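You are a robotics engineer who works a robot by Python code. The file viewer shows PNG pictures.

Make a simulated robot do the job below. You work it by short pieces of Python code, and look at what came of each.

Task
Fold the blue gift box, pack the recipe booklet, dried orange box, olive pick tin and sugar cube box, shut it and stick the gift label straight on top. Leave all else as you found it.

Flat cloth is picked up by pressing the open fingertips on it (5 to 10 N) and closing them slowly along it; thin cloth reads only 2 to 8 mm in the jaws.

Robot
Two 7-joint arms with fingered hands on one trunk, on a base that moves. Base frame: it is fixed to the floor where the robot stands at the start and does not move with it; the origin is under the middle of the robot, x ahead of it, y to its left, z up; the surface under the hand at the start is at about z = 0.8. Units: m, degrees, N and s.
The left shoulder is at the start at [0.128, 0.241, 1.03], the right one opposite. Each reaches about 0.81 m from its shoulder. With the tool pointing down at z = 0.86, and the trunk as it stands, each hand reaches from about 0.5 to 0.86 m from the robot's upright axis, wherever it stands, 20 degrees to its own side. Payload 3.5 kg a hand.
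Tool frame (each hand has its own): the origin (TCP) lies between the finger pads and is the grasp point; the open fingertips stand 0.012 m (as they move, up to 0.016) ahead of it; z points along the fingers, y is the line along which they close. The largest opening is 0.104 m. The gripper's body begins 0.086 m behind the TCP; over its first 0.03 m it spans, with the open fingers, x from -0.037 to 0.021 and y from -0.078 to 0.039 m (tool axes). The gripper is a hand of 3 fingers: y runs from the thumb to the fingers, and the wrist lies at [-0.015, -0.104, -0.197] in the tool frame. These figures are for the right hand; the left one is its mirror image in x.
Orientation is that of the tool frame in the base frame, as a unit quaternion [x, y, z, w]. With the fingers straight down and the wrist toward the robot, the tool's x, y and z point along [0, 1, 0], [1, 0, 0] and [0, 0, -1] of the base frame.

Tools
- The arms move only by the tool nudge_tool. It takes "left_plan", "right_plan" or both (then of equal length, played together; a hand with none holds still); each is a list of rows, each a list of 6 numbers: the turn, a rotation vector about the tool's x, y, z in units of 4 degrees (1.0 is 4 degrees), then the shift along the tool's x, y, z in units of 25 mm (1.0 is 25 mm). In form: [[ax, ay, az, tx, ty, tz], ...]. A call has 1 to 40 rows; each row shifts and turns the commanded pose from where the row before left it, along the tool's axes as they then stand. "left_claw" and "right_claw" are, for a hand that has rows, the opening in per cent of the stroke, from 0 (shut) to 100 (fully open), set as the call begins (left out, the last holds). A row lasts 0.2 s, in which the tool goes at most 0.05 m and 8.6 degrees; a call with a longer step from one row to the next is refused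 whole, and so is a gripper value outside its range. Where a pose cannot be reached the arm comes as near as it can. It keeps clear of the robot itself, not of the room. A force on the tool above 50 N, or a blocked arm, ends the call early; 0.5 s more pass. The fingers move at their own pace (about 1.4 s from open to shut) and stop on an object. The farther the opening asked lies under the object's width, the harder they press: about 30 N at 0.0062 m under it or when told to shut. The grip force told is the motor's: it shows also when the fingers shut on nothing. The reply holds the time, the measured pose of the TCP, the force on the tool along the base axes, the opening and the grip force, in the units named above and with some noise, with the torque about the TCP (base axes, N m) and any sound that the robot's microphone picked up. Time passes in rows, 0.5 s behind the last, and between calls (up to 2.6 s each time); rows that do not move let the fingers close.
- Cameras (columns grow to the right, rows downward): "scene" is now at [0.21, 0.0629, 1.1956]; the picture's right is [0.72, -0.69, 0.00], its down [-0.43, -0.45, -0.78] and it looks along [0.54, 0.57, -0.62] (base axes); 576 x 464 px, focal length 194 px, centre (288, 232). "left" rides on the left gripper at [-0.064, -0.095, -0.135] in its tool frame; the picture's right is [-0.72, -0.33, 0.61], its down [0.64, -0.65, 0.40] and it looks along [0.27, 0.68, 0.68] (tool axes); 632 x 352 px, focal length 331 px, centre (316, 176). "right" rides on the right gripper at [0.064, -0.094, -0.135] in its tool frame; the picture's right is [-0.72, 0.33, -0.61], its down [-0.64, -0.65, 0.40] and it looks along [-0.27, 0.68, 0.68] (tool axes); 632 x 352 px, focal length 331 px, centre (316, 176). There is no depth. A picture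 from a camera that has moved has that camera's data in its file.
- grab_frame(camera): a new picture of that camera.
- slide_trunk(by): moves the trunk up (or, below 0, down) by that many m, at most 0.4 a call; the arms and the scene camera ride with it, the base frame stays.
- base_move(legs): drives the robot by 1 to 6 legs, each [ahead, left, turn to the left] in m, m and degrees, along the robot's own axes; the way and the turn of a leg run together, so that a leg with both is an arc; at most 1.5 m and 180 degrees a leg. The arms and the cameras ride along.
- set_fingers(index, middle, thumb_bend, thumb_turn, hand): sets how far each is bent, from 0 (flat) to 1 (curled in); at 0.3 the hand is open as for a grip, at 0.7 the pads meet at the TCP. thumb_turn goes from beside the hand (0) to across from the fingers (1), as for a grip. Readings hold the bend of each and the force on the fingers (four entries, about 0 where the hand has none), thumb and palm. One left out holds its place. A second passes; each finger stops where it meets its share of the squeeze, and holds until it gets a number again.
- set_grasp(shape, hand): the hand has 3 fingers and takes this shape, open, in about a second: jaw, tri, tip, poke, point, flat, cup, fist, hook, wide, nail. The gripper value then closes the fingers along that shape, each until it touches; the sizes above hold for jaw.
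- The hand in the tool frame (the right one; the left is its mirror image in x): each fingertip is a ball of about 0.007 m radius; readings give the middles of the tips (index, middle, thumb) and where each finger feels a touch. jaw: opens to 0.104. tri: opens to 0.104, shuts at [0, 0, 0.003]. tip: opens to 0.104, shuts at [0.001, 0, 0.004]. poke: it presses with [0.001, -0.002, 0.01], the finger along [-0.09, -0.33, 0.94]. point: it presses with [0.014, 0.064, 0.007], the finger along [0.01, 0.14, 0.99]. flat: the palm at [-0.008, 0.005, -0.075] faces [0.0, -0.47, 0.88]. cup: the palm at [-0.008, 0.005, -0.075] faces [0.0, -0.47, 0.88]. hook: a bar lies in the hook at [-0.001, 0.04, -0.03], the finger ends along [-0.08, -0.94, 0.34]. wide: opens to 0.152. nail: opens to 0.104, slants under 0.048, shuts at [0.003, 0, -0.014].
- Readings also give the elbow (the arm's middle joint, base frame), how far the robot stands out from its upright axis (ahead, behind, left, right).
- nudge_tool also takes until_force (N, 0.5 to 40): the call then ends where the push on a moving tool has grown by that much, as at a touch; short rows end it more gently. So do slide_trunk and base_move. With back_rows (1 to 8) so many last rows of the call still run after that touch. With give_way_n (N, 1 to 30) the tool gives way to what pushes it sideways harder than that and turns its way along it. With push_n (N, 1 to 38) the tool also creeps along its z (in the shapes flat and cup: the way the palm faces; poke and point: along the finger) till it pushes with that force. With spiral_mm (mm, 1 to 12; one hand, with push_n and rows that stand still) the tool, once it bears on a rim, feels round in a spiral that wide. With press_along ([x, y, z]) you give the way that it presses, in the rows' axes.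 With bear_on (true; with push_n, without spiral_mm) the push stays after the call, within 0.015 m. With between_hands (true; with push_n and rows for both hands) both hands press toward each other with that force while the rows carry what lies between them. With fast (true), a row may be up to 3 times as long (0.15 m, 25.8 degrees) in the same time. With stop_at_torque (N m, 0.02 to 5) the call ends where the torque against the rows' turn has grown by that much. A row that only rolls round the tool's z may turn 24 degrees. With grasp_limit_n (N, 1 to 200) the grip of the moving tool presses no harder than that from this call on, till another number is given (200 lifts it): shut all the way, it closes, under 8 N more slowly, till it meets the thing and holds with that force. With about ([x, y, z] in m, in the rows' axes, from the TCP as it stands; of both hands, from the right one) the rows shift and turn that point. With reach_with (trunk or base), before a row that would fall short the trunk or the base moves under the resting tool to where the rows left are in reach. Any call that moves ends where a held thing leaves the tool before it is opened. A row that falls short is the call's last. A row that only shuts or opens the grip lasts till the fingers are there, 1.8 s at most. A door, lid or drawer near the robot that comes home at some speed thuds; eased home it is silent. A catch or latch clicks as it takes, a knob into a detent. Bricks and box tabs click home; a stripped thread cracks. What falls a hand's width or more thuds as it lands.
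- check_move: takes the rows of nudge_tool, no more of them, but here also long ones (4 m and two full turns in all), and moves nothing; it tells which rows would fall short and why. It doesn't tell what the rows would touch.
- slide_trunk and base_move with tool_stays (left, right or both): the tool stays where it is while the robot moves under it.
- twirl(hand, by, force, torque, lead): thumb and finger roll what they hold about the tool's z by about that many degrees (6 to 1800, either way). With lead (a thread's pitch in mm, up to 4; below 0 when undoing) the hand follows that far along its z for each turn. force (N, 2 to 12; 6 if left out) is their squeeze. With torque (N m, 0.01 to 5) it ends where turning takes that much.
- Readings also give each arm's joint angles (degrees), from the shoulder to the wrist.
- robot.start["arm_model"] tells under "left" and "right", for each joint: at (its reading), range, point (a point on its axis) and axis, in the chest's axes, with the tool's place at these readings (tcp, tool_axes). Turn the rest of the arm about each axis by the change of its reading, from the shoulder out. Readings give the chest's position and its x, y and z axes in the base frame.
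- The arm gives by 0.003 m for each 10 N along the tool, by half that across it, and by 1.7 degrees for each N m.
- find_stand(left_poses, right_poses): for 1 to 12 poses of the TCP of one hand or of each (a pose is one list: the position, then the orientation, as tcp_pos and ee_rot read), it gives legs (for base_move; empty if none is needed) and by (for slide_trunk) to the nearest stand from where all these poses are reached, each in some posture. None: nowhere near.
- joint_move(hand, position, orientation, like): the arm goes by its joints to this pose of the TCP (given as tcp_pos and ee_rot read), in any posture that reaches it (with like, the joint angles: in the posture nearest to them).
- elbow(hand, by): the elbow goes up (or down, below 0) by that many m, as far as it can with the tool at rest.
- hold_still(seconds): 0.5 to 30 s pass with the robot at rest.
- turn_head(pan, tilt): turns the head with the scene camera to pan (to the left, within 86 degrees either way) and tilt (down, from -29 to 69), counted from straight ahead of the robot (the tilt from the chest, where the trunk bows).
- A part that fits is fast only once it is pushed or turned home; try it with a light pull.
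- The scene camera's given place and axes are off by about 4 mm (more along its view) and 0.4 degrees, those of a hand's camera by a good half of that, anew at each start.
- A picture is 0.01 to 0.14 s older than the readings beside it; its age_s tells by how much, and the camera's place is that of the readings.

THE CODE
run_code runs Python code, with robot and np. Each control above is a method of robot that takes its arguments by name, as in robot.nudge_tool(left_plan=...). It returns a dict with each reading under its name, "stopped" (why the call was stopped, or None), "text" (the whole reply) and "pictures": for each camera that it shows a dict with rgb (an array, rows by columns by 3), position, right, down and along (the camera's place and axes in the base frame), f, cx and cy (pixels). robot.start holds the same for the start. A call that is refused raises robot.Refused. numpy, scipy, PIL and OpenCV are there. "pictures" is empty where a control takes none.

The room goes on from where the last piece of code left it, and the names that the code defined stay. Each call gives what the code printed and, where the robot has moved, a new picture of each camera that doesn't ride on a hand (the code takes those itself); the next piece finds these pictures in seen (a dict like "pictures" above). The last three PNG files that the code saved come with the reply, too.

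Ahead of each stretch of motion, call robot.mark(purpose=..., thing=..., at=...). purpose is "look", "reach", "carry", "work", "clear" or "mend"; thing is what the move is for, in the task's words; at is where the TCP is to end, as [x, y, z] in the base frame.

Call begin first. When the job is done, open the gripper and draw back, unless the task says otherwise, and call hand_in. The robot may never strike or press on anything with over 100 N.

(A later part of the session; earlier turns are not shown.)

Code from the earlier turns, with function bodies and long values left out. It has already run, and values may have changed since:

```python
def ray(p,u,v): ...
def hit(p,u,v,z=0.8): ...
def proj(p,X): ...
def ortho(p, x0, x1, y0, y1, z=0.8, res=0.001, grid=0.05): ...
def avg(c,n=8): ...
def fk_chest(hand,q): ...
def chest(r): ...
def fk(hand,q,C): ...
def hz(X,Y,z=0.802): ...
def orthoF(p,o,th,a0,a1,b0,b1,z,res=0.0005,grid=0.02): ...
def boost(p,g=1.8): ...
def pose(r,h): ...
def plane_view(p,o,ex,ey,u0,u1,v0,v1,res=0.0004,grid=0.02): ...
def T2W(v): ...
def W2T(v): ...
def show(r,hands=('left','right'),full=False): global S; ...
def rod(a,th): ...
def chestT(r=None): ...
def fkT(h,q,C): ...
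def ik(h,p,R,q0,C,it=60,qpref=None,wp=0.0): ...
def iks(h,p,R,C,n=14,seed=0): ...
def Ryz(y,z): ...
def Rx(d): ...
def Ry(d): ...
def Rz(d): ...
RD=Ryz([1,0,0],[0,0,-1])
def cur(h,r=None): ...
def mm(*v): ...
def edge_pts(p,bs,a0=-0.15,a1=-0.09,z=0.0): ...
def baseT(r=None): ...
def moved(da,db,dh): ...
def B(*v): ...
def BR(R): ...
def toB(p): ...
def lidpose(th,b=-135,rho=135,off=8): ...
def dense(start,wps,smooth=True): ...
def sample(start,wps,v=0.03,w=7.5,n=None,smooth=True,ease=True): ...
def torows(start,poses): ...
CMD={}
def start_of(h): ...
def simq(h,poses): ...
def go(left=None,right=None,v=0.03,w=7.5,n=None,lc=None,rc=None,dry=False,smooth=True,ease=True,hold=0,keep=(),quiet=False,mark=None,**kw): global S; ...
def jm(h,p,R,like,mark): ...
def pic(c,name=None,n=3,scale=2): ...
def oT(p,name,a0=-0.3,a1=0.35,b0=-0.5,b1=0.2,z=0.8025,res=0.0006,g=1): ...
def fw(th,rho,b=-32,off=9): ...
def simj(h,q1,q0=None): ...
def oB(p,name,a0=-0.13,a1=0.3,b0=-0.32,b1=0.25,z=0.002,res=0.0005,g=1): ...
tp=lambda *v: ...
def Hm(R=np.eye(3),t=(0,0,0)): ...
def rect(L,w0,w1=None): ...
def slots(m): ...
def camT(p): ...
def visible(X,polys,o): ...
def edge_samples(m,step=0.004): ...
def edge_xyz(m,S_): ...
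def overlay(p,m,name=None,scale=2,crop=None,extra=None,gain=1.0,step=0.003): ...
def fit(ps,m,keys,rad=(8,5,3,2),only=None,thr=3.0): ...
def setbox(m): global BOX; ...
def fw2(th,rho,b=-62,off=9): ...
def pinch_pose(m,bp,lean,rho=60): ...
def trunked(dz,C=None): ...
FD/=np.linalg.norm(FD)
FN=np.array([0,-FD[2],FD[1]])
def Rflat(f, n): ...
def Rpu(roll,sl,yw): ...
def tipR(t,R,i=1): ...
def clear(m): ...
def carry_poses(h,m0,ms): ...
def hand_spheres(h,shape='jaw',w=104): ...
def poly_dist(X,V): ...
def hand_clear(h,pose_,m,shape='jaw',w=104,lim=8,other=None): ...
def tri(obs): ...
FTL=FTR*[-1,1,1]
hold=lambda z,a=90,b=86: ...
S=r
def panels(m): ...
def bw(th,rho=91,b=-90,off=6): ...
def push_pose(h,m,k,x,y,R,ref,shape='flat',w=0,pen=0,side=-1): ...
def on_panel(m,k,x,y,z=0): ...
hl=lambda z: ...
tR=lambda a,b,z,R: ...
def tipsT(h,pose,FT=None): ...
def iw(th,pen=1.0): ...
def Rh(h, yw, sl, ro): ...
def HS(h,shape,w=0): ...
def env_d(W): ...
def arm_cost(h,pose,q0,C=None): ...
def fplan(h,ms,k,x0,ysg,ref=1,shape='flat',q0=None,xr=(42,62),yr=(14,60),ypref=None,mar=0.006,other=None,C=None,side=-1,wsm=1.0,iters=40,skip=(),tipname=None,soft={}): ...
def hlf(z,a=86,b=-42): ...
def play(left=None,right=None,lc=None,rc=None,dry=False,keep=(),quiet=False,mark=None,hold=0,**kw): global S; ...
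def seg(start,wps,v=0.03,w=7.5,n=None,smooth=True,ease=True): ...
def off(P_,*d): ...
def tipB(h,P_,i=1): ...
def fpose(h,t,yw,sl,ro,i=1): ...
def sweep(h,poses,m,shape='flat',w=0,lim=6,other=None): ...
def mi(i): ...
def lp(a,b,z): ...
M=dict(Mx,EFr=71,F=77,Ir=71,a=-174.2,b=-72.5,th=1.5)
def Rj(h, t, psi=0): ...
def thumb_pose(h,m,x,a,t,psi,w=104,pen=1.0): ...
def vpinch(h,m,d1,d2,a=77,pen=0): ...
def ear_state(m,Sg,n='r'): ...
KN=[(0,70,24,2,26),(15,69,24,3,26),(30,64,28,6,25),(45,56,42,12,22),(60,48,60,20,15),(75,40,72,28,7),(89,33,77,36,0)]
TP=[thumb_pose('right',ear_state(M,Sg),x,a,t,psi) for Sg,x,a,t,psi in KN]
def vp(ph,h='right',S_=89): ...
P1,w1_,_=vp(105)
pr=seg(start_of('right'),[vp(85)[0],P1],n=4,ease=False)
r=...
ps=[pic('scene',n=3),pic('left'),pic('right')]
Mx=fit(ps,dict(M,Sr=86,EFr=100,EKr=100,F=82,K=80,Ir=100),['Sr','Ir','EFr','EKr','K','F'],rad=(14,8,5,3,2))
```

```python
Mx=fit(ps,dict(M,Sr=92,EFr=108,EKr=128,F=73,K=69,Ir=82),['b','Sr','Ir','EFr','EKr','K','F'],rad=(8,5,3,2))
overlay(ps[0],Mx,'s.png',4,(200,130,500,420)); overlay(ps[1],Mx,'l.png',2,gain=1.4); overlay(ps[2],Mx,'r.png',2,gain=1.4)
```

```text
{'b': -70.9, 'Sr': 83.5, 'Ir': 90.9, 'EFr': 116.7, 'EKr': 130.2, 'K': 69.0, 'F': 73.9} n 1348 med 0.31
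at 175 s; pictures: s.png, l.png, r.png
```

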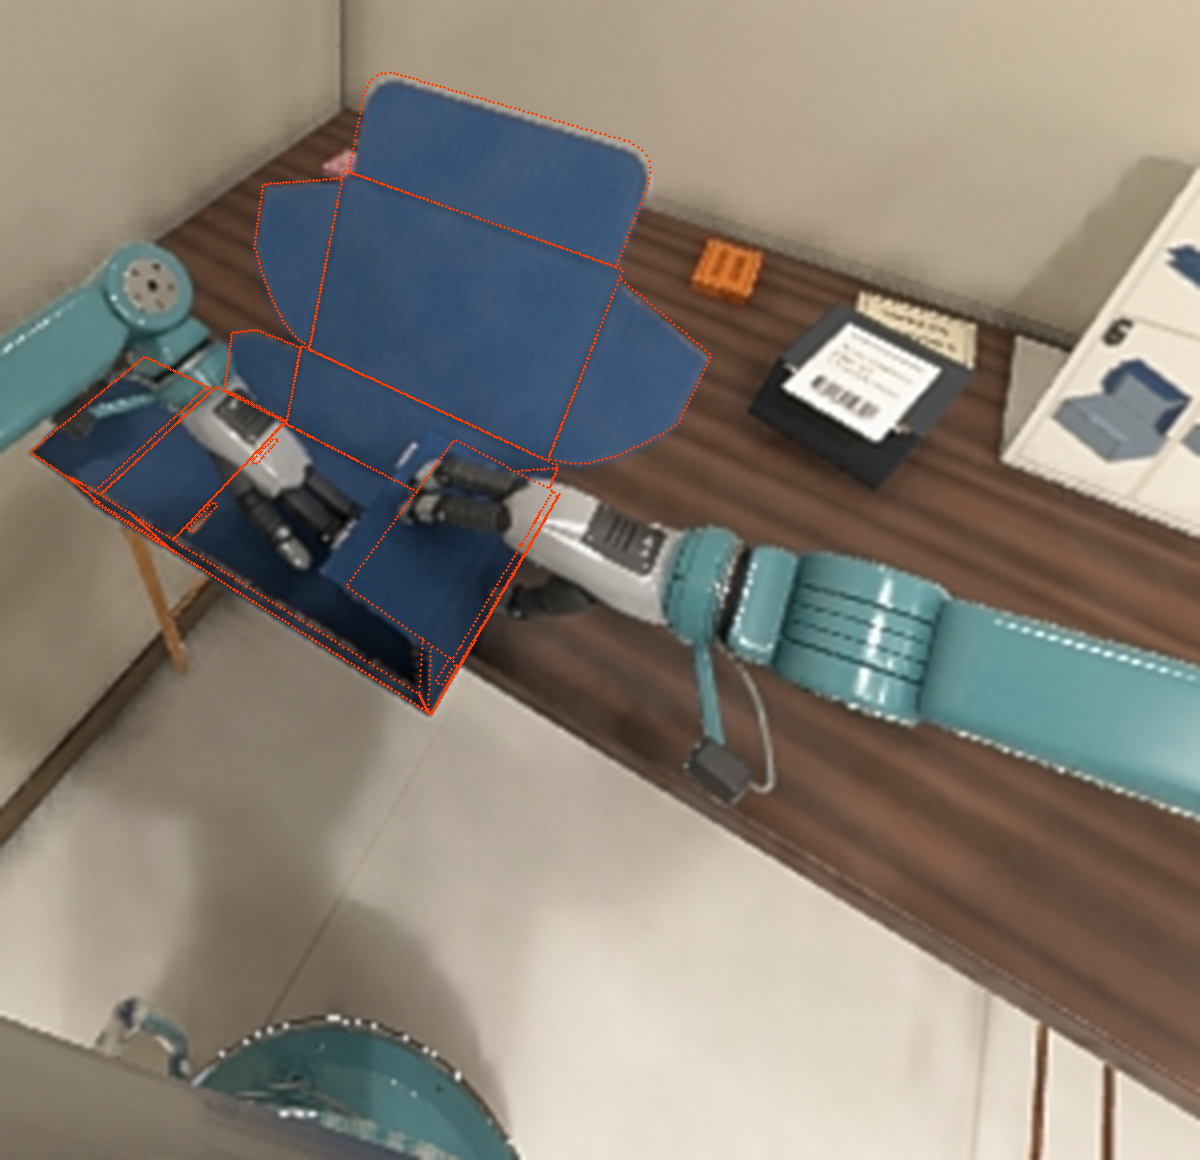

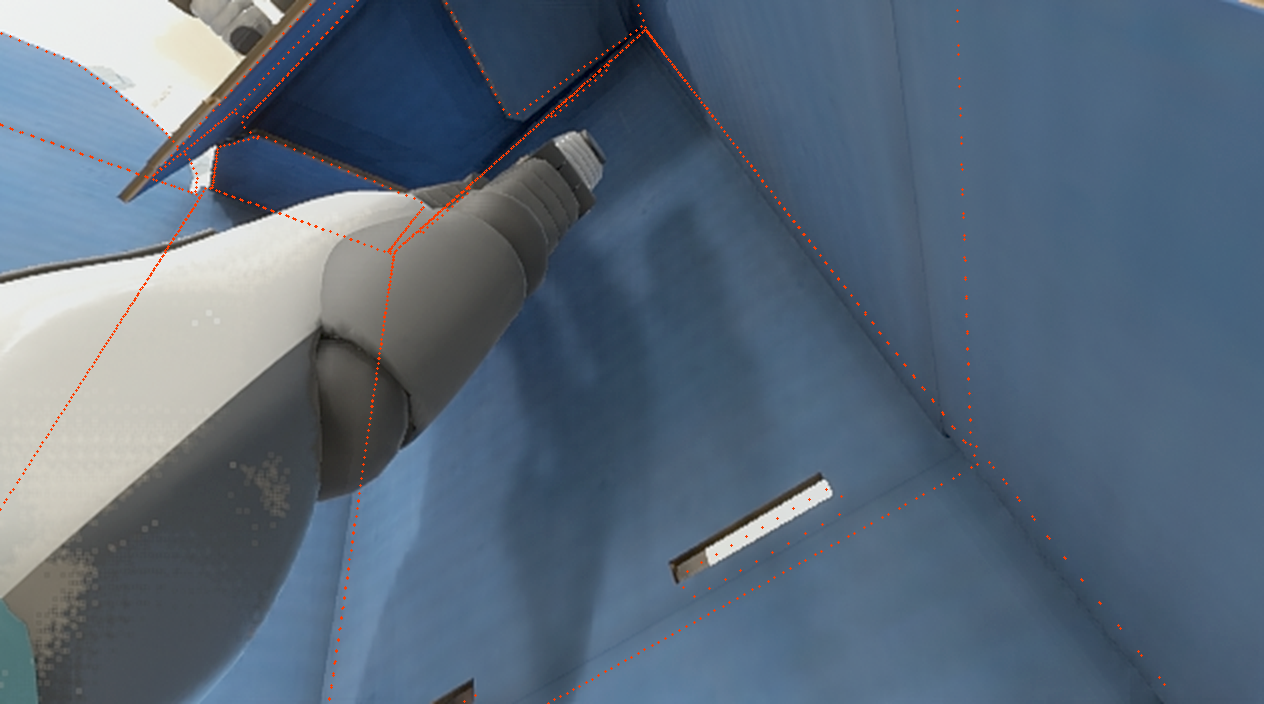

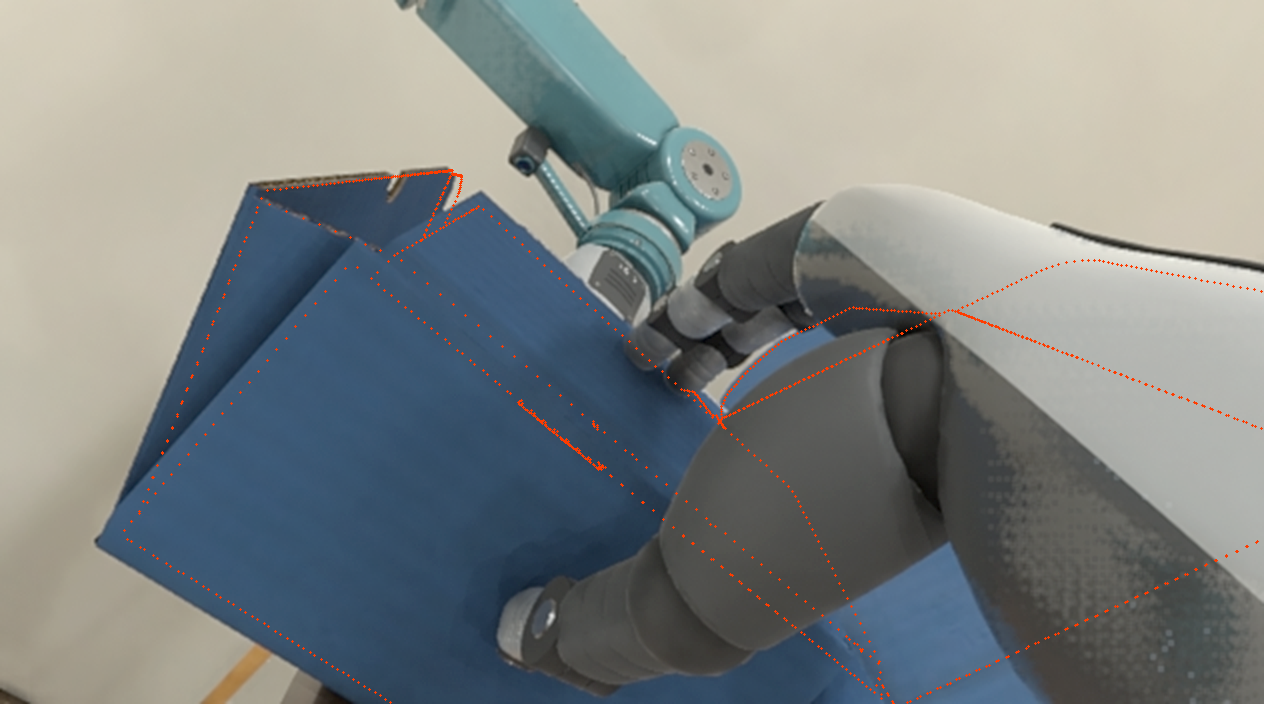

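```python
M=dict(Mx,b=-71.5,Sr=93,Ir=82); setbox(M)
l0=start_of('left'); lb=toB(l0[0]+l0[1]@FTL[1]); print(lb, np.round(Rz(-M['th'])@l0[1]@FD,2), np.round(Rz(-M['th'])@l0[1]@FN,2))
def lp(a,b,z): return B(a,b,z)-l0[1]@FTL[1],l0[1]
pl=seg(l0,[lp(lb[0],lb[1],14)],n=3,ease=False)
pl+=seg(pl[-1],[lp(lb[0]-2,lb[1]+14,40),fpose('left',(55,10,92),-86,20,86),fpose('left',(-5,-15,112),-78,18,86),fpose('left',(-42,-50,88),-72,18,86),fpose('left',(-38,-66,58),-70,18,86)],v=0.028)
Rp=cur('right')
sweep('left',pl[2:],M,lim=10,other=('right',Rp,'jaw',80))
push=[fpose('left',(a,-66,58),-70,18,86) for a in (-30,-24,-19,-14,-10.5)]
for P_,F_ in zip(push,[74,76,80,84,88]): print(hand_clear('left',P_,dict(M,F=F_),'flat',0,8,('right',Rp,'jaw',80)))
play(left=pl+push,dry=True)
# pinch on the left back ear
def earpinch(K,tau=35,x=50,y=48,back=0):
    m_=dict(M,K=K); c=on_panel(m_,'EKl',x,-y,0); R=Rz(M['th'])@Ry(90-K)@Rx(-tau)@RD
    return c-R[:,2]*back/1000,R
for K in (69,90):
    P_=earpinch(K); q,e,pts=ik('left',*P_,np.array(S['left_joint angles']),chestT(),60)
    print(K,np.round(toB(P_[0])),np.round(P_[1][:,2],2),np.round(q),round(e,4),np.round(pts[3]*1000),np.round(pts[5]*1000),hand_clear('left',P_,dict(M,K=K),'jaw',40,12))
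```

```text
[ 86.602 -33.412  -8.   ] [ 0.03 -0.92 -0.39] [-0.11  0.39 -0.92]
left 0 [ 67.  68. -10.] {'middletip-base': 5, 'middletip-table': 7}
{'middle-F': 6, 'middletip-F': 5}
{'middle-F': 2, 'middletip-F': 1}
{'middle-F': 2, 'middletip-F': 1}
{'middle-F': 2, 'middletip-F': 0}
{'middle-F': 3, 'middletip-F': 1}
left model: err 0.0000 q [ 19.  49. -25. 118.  88. -71. -52.] elbow [-533.  148.  174.] wrist [-261.   87.  200.]
CHECK 19 rows: every row is in reach
left fingertips at the last pose, as now bent (base frame): [[0.108, 0.364, 0.866], [0.132, 0.363, 0.863], [0.064, 0.389, 0.884]]
69 [171. 166.  46.] [-0.28 -0.58 -0.76] [ 71.  23. -38.  33.  77. -79.  -6.] 0.0 [-304.  105.  260.] [-53. 224. 227.] {}
90 [154. 166.  49.] [ 0.01 -0.57 -0.82] [ 49.  35. -27.  66.  83. -65.  -7.] 0.0 [-399.  137.  197.] [-132.  222.  203.] {}
at 175 s; pictures: scene
```

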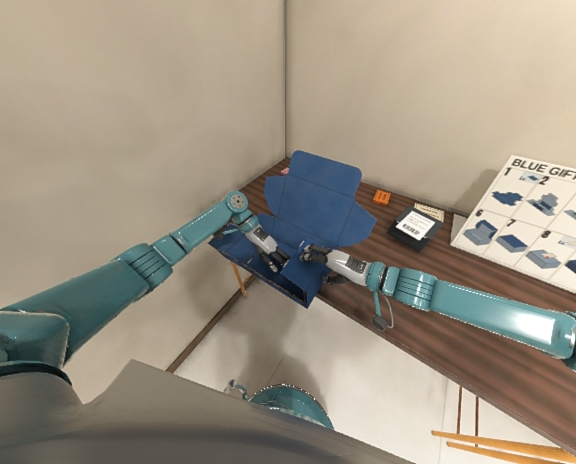

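```python
push=seg(pl[-1],[fpose('left',(-9.5,-66,58),-70,18,86)],v=0.006,ease=False)
r=play(left=pl+push,keep=('left',),mark=('mend','blue gift box: front wall upright, ears wedged'))
show(r,('right',))
ps=[pic('scene',n=3),pic('left'),pic('right')]
Mx=fit(ps,dict(M,F=88,EFr=100),['a','b','th','K','F'],rad=(8,5,3,2))
overlay(ps[0],Mx,'s.png',4,(200,130,500,420)); overlay(ps[1],Mx,'l.png',2,gain=1.4); overlay(ps[2],Mx,'r.png',2,gain=1.4)
```

```text
t 176.1 stopped: stopped in row 3 (right hand): the held thing left the tool; the commanded pose is now the measured one
left T [-106.6   -4.8  -17.1] y [ 0.1  -0.99  0.14] z [-0.06 -0.14 -0.99] F [ 0.1 -0.5  5.8] w 0.0 gf 0.0 ff [0.0, 5.6, 0.1, 0.0, 0.0, 0.0]
   q [50.5, 27.6, -39.4, 66.2, 88.7, -89.9, -83.9] elbowT [-368.  104.  180.] tipsT [[-107.1, -97.1, 20.5], [-84.9, -99.6, 7.6], [-137.8, -57.8, 40.1]]
   * left_touch [None, [0.0121, 0.0984, -0.0068], None]
   * right_touch [[0.0066, 0.0417, 0.0079], [-0.0097, 0.0487, 0.0118], [0.0, -0.0328, 0.0081]]
   * left joints allow a turn about the tool's z of [90.0, -180.0]
   * stopped in row 3 (right hand) the held thing left the tool; the commanded pose is now the measured one
t 176.1 stopped: stopped in row 3 (right hand): the held thing left the tool; the commanded pose is now the measured one
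right T [ -93.  -163.    72.2] y [-0.03  0.79  0.61] z [-0.01  0.61 -0.79] F [-0.3  0.1  5.6] w 0.0721 gf 5.2 ff [3.4, 2.7, 0.0, 0.0, 1.4, 0.0]
   q [70.0, 41.9, -95.4, 108.1, 26.9, 0.7, 33.6] elbowT [ -91. -631.  256.] tipsT [[-100.3, -124.9, 96.5], [-83.9, -122.5, 99.2], [-92.1, -190.9, 46.4]]
   * left_touch [None, [0.0121, 0.0984, -0.0068], None]
   * right_touch [[0.0066, 0.0417, 0.0079], [-0.0097, 0.0487, 0.0118], [0.0, -0.0328, 0.0081]]
   * left joints allow a turn about the tool's z of [90.0, -180.0]
   * stopped in row 3 (right hand) the held thing left the tool; the commanded pose is now the measured one
{'a': -170.6, 'b': -74.4, 'th': 2.0, 'K': 70.8, 'F': 85.5} n 1225 med 0.26
at 176 s; pictures: scene, s.png, l.png, r.png
```

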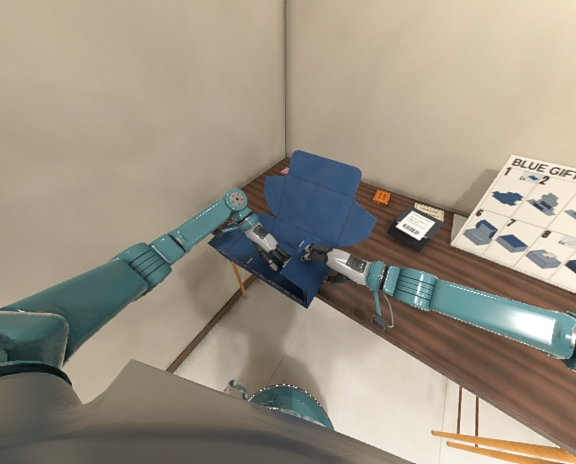

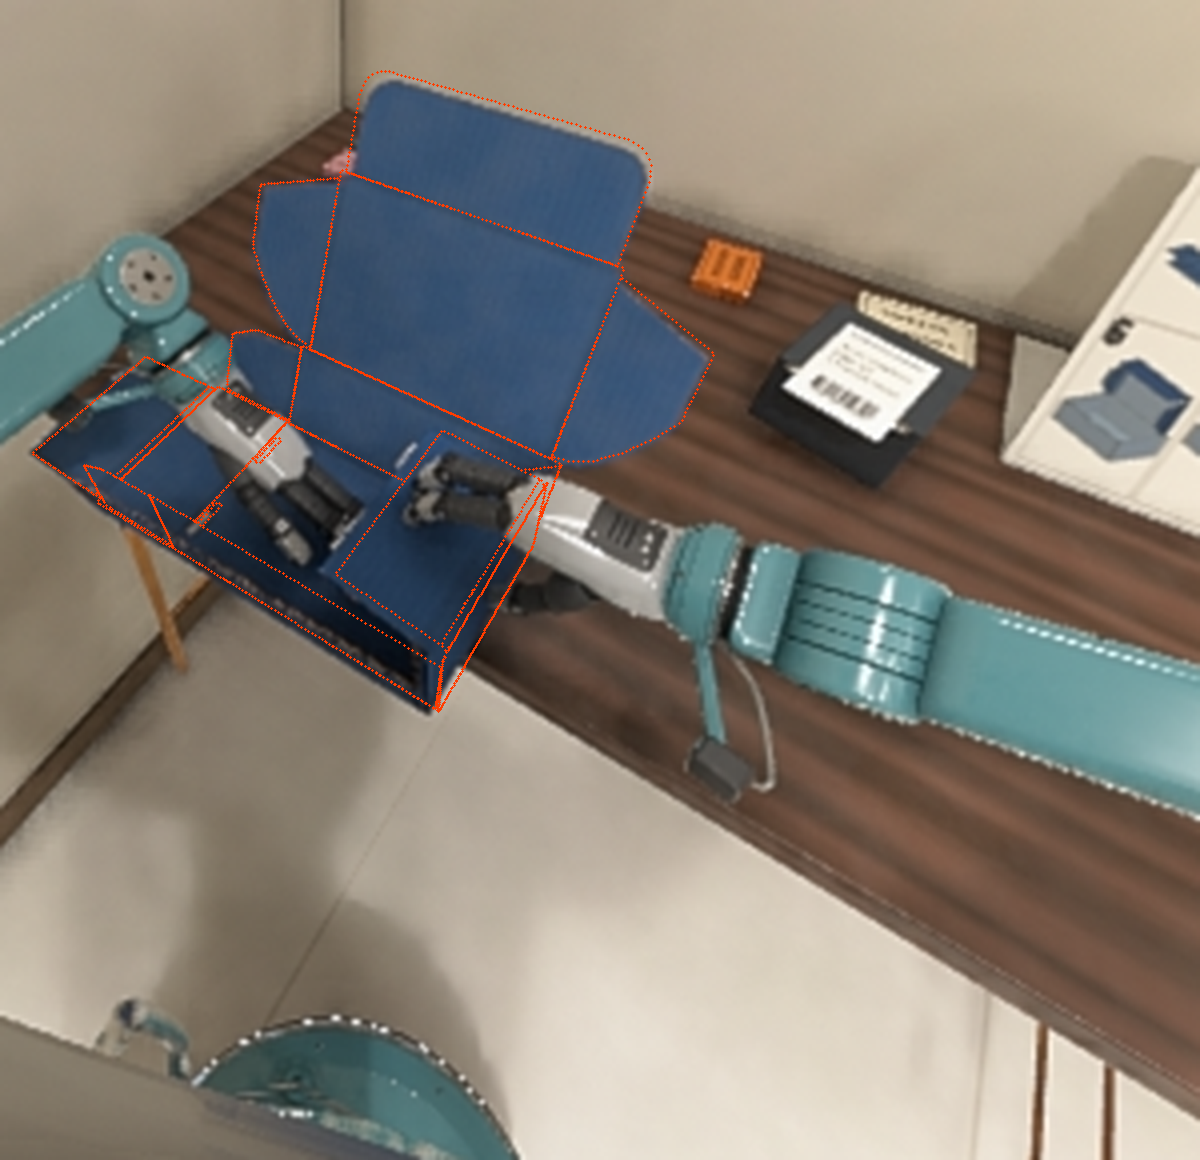

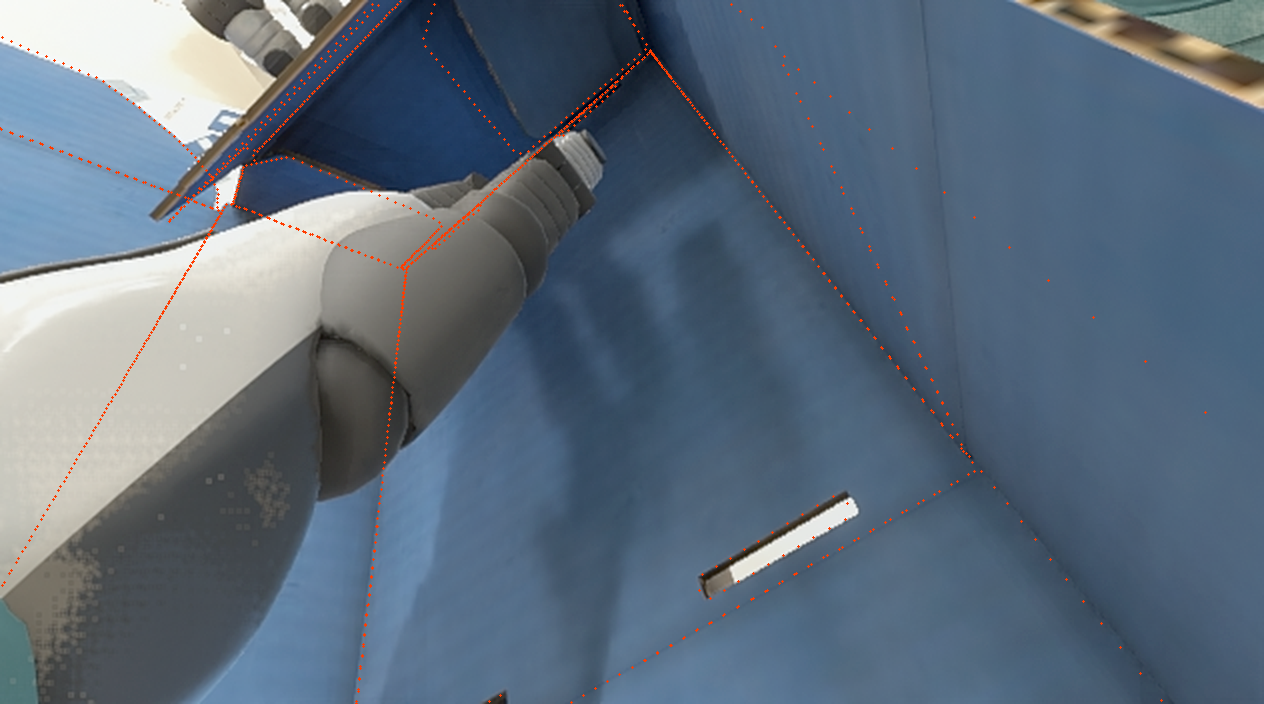

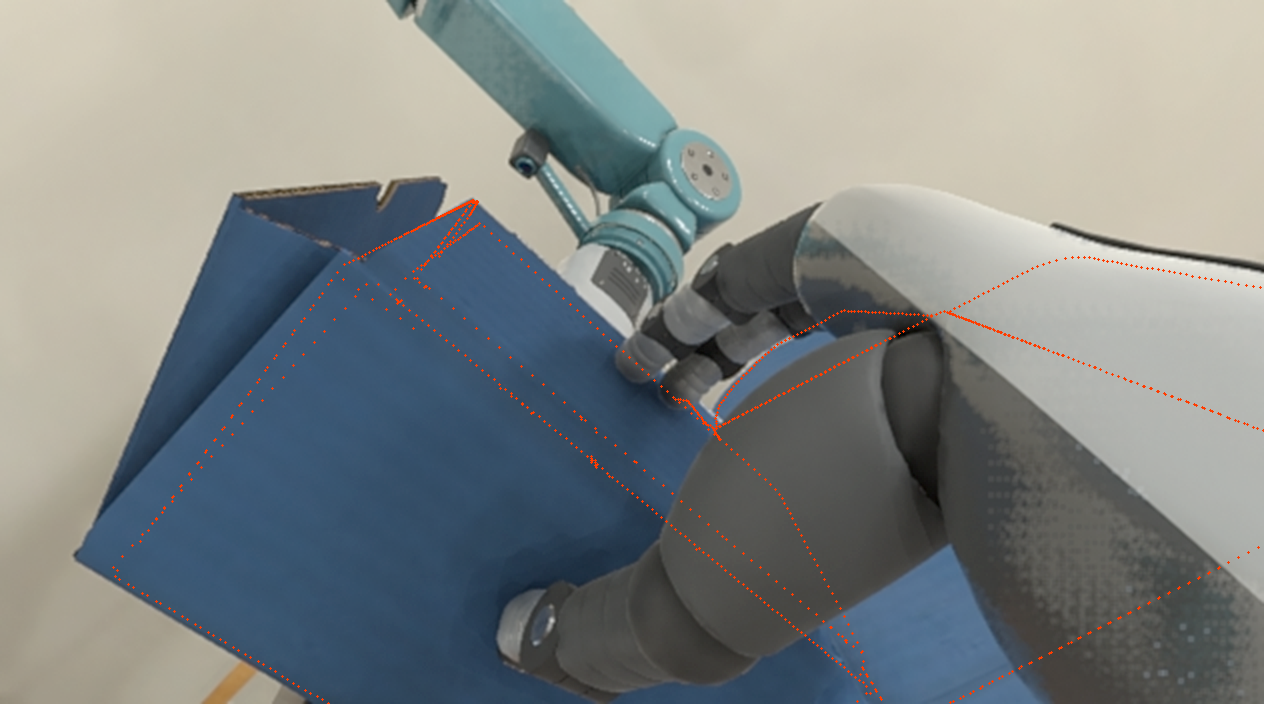

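```python
M.update(Sr=97,Ir=79,F=74,K=69.5); setbox(M)
CMD.clear()
l0=cur('left'); lb=toB(l0[0]+l0[1]@FTL[1]); print(lb)
pl=seg(l0,[lp(lb[0],lb[1]+3,lb[2]+14)],n=2,ease=False)
pl+=seg(pl[-1],[lp(lb[0]-4,lb[1]+26,50),fpose('left',(50,18,96),-86,20,86),fpose('left',(-8,-10,114),-78,18,86),fpose('left',(-42,-50,88),-72,18,86),fpose('left',(-38,-66,58),-70,18,86)],v=0.028)
Rp=cur('right'); sweep('left',pl[1:],M,lim=10,other=('right',Rp,'jaw',72))
push=seg(pl[-1],[fpose('left',(-9.5,-66,58),-70,18,86)],v=0.006,ease=False)
r=play(left=pl+push,right=[off(Rp,0,-1.5,-2),off(Rp,0,-3,-4)],rc=71,keep=('left','right'),mark=('mend','blue gift box: front wall upright, ears wedged','left'))
ps=[pic('scene',n=3),pic('left'),pic('right')]
Mx=fit(ps,dict(M,F=88,EFr=100),['a','b','th','K','F'],rad=(8,5,3,2))
overlay(ps[0],Mx,'s.png',4,(200,130,500,420)); overlay(ps[1],Mx,'l.png',2,gain=1.4); overlay(ps[2],Mx,'r.png',2,gain=1.4)
```

```text
[ 88.144 -35.245  11.426]
t 180.4 stopped: None
left T [-236.6  -52.3   23.4] y [ 0.38 -0.91  0.16] z [ 0.   -0.17 -0.99] F [-5.1 -0.1 -0.4] w 0.0 gf 0.0 ff [0.0, 4.7, 0.0, 0.0, 0.0, 0.1]
   q [19.7, 50.4, -27.3, 117.9, 87.7, -70.1, -51.9] elbowT [-531.  155.  179.] tipsT [[-211.1, -140.1, 63.1], [-191.1, -143.0, 58.2], [-252.1, -111.0, 81.4]]
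right T [ -92.5 -165.3   72.1] y [-0.03  0.78  0.62] z [-0.01  0.62 -0.78] F [ 1.2  0.7 11. ] w 0.0701 gf 0.0 ff [0.0, 10.8, 0.0, 0.0, 0.0, 0.0]
   q [69.1, 42.3, -95.0, 107.9, 26.5, 1.5, 33.1] elbowT [ -95. -631.  253.] tipsT [[-100.0, -129.4, 95.7], [-82.2, -129.8, 95.4], [-91.7, -198.8, 41.5]]
   * left_touch [None, [0.0148, 0.0954, -0.0346], None]
   * right_touch [None, [-0.0095, 0.0403, 0.0107], None]
   * left joints allow a turn about the tool's z of [170.0, -130.0]
   * right joints allow a turn about the tool's z of [110.0, -270.0]
{'a': -167.8, 'b': -72.2, 'th': 1.5, 'K': 74.8, 'F': 78.4} n 1398 med 0.25
at 182 s; pictures: scene, s.png, l.png, r.png
```

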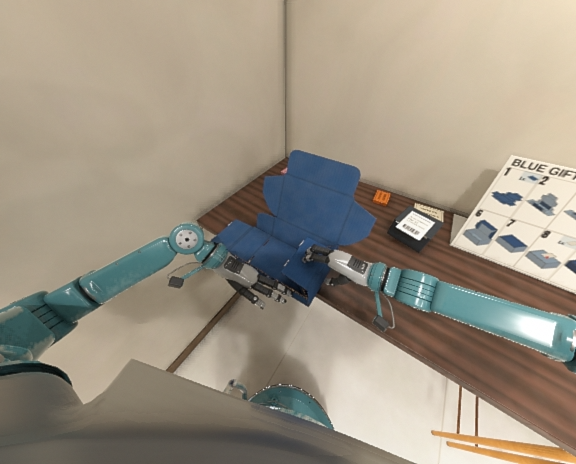

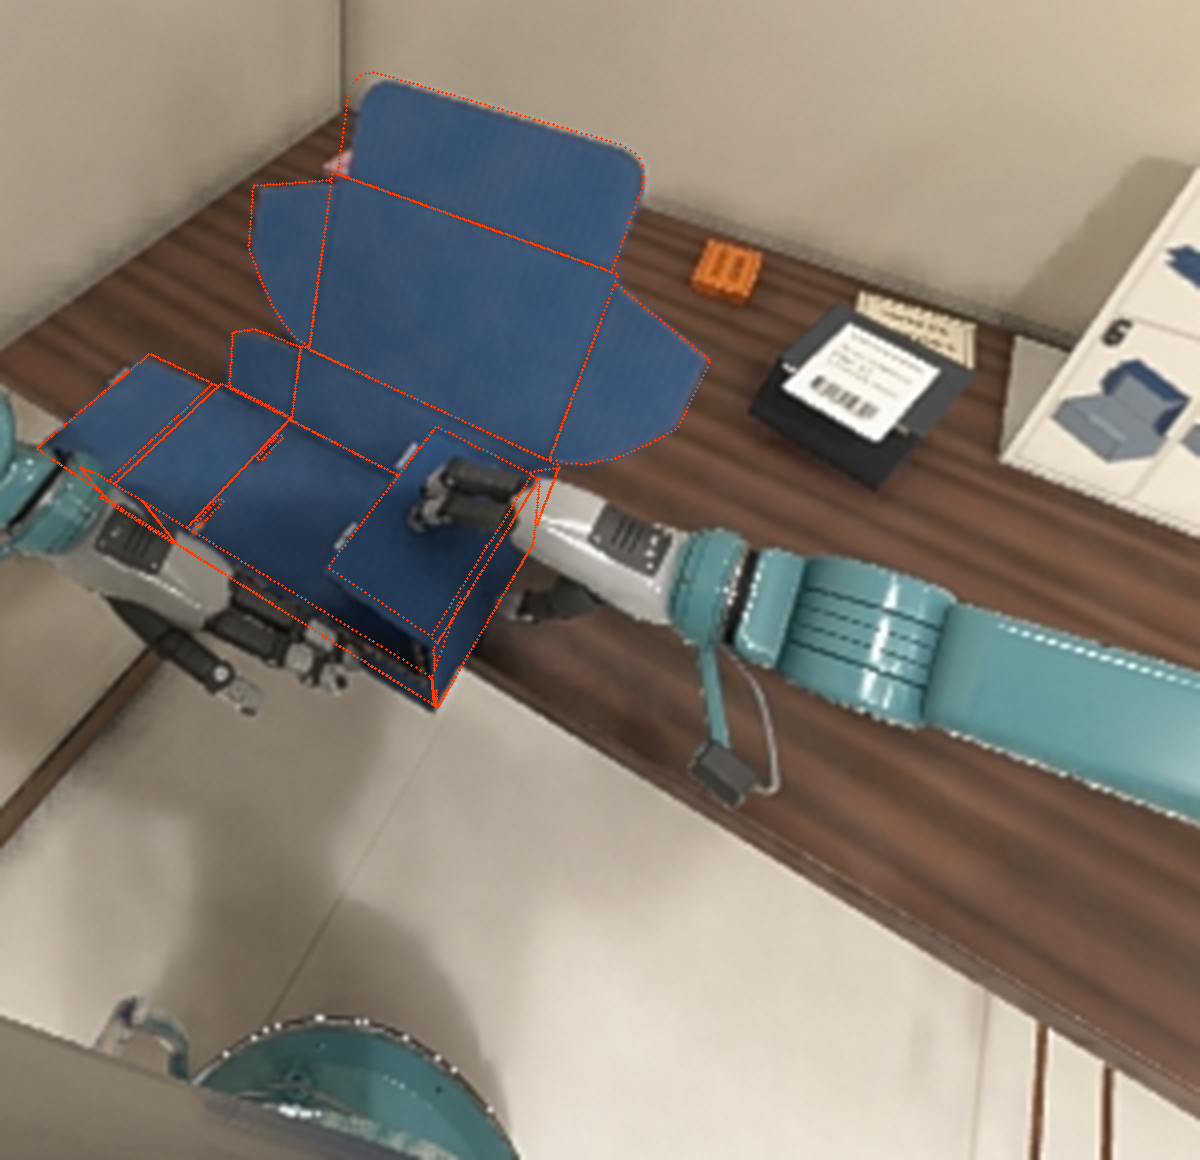

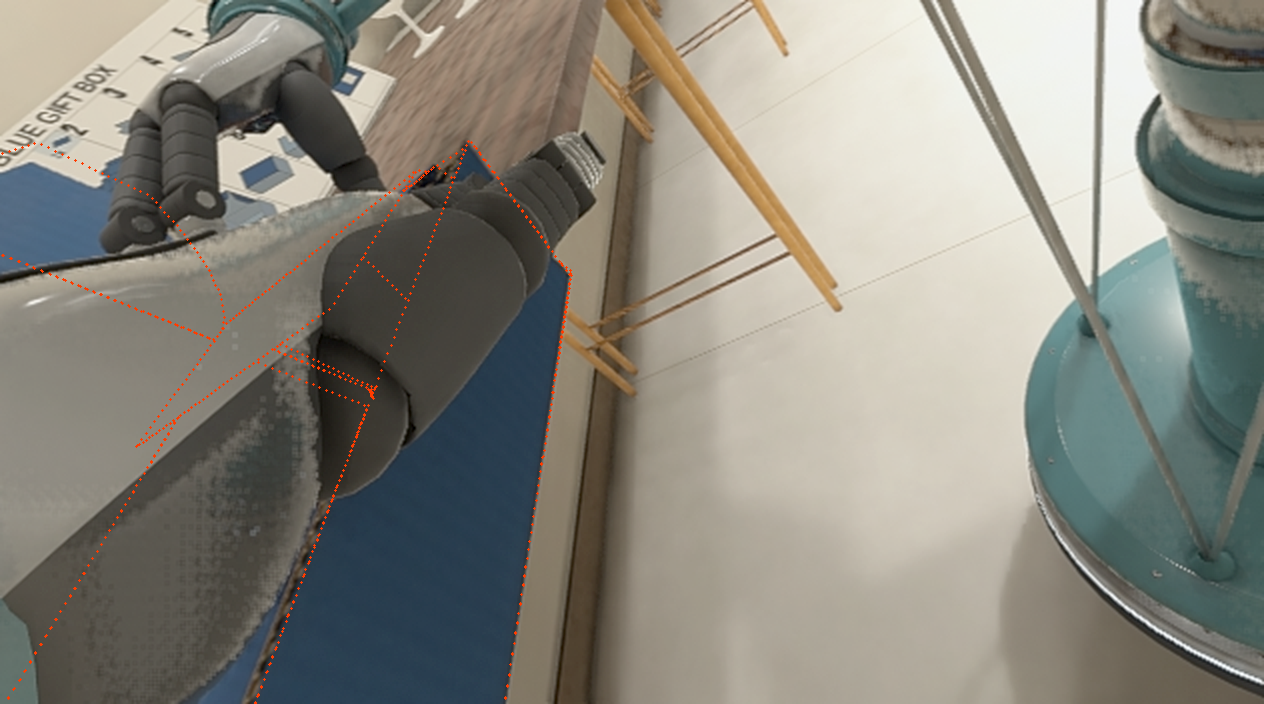

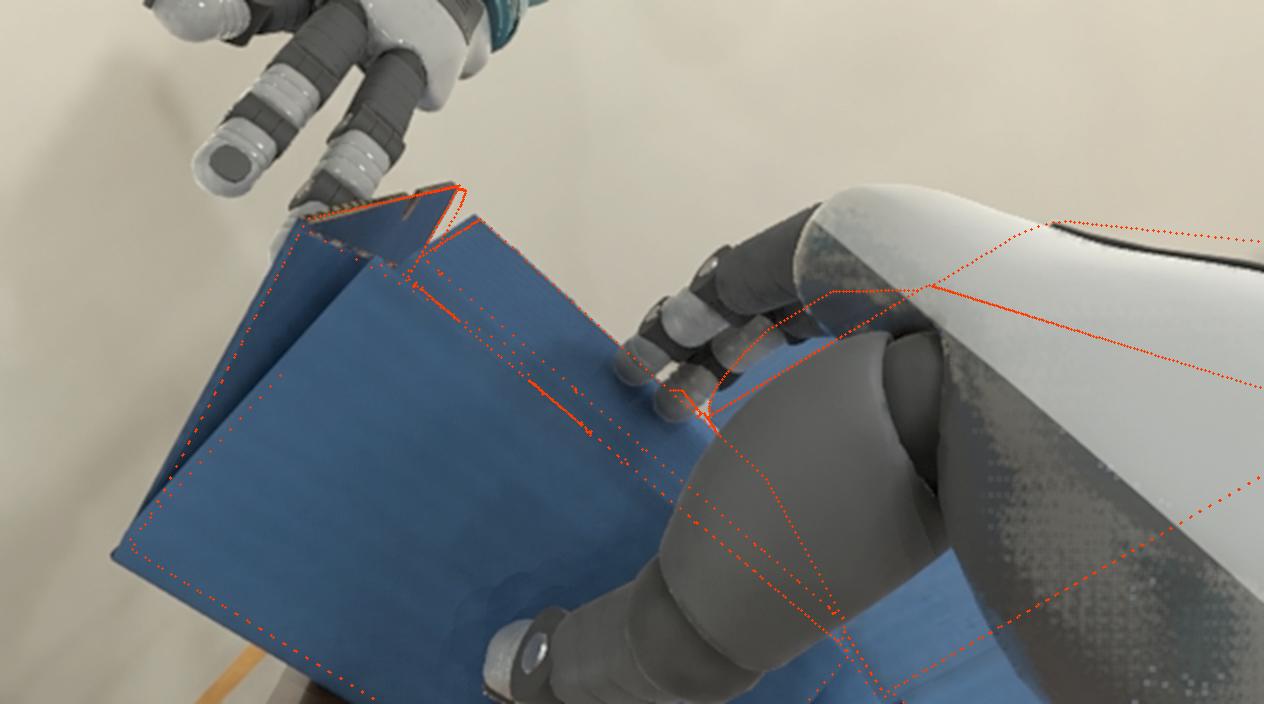

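```python
M=dict(Mx); setbox(M)
r0=start_of('right'); l0=start_of('left')
r=play(left=[l0,l0,l0,off(l0,1.5,0,0),off(l0,3,0,0)],right=[off(r0,0,-2,2.5),off(r0,0,-4.5,5),off(r0,0,-5.5,5.5)],rc=56,keep=('left','right'),mark=('mend','blue gift box: side wall upright, ears wedged','right'))
ps=[pic('scene',n=3),pic('left'),pic('right')]
Mx=fit(ps,dict(M,F=86,EFr=95,Sr=90,Ir=88),['a','b','th','K','F'],rad=(8,5,3,2))
overlay(ps[0],Mx,'s.png',4,(200,130,500,420)); overlay(ps[1],Mx,'l.png',2,gain=1.4); overlay(ps[2],Mx,'r.png',2,gain=1.4)
```

```text
t 183.5 stopped: None
left T [-230.6  -50.3   23. ] y [ 0.39 -0.91  0.16] z [ 0.   -0.17 -0.99] F [0.1 0.6 0.2] w 0.0 gf 0.1 ff [0.0, 0.0, 0.0, 0.1, 0.1, 0.0]
   q [20.4, 49.8, -27.6, 117.3, 87.2, -70.2, -51.2] elbowT [-529.  151.  180.] tipsT [[-203.8, -137.8, 62.4], [-176.2, -138.4, 60.7], [-245.2, -109.3, 81.0]]
right T [ -92.  -171.5   74.1] y [-0.03  0.79  0.61] z [-0.01  0.61 -0.79] F [0.6 0.3 8.3] w 0.0595 gf 0.2 ff [1.9, 4.9, 0.0, 0.0, 0.0, 0.0]
   q [70.2, 43.4, -95.8, 109.1, 26.9, 1.1, 33.6] elbowT [ -94. -636.  257.] tipsT [[-98.7, -139.3, 94.0], [-82.3, -136.4, 95.8], [-90.6, -197.1, 50.8]]
   * right_touch [[0.0077, 0.0357, 0.0085], [-0.0097, 0.0404, 0.0116], None]
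   * left joints allow a turn about the tool's z of [170.0, -130.0]
   * right joints allow a turn about the tool's z of [110.0, -270.0]
{'a': -169.0, 'b': -74.7, 'th': 2.2, 'K': 72.5, 'F': 86.8} n 1126 med 0.27
at 184 s; pictures: scene, s.png, l.png, r.png
```

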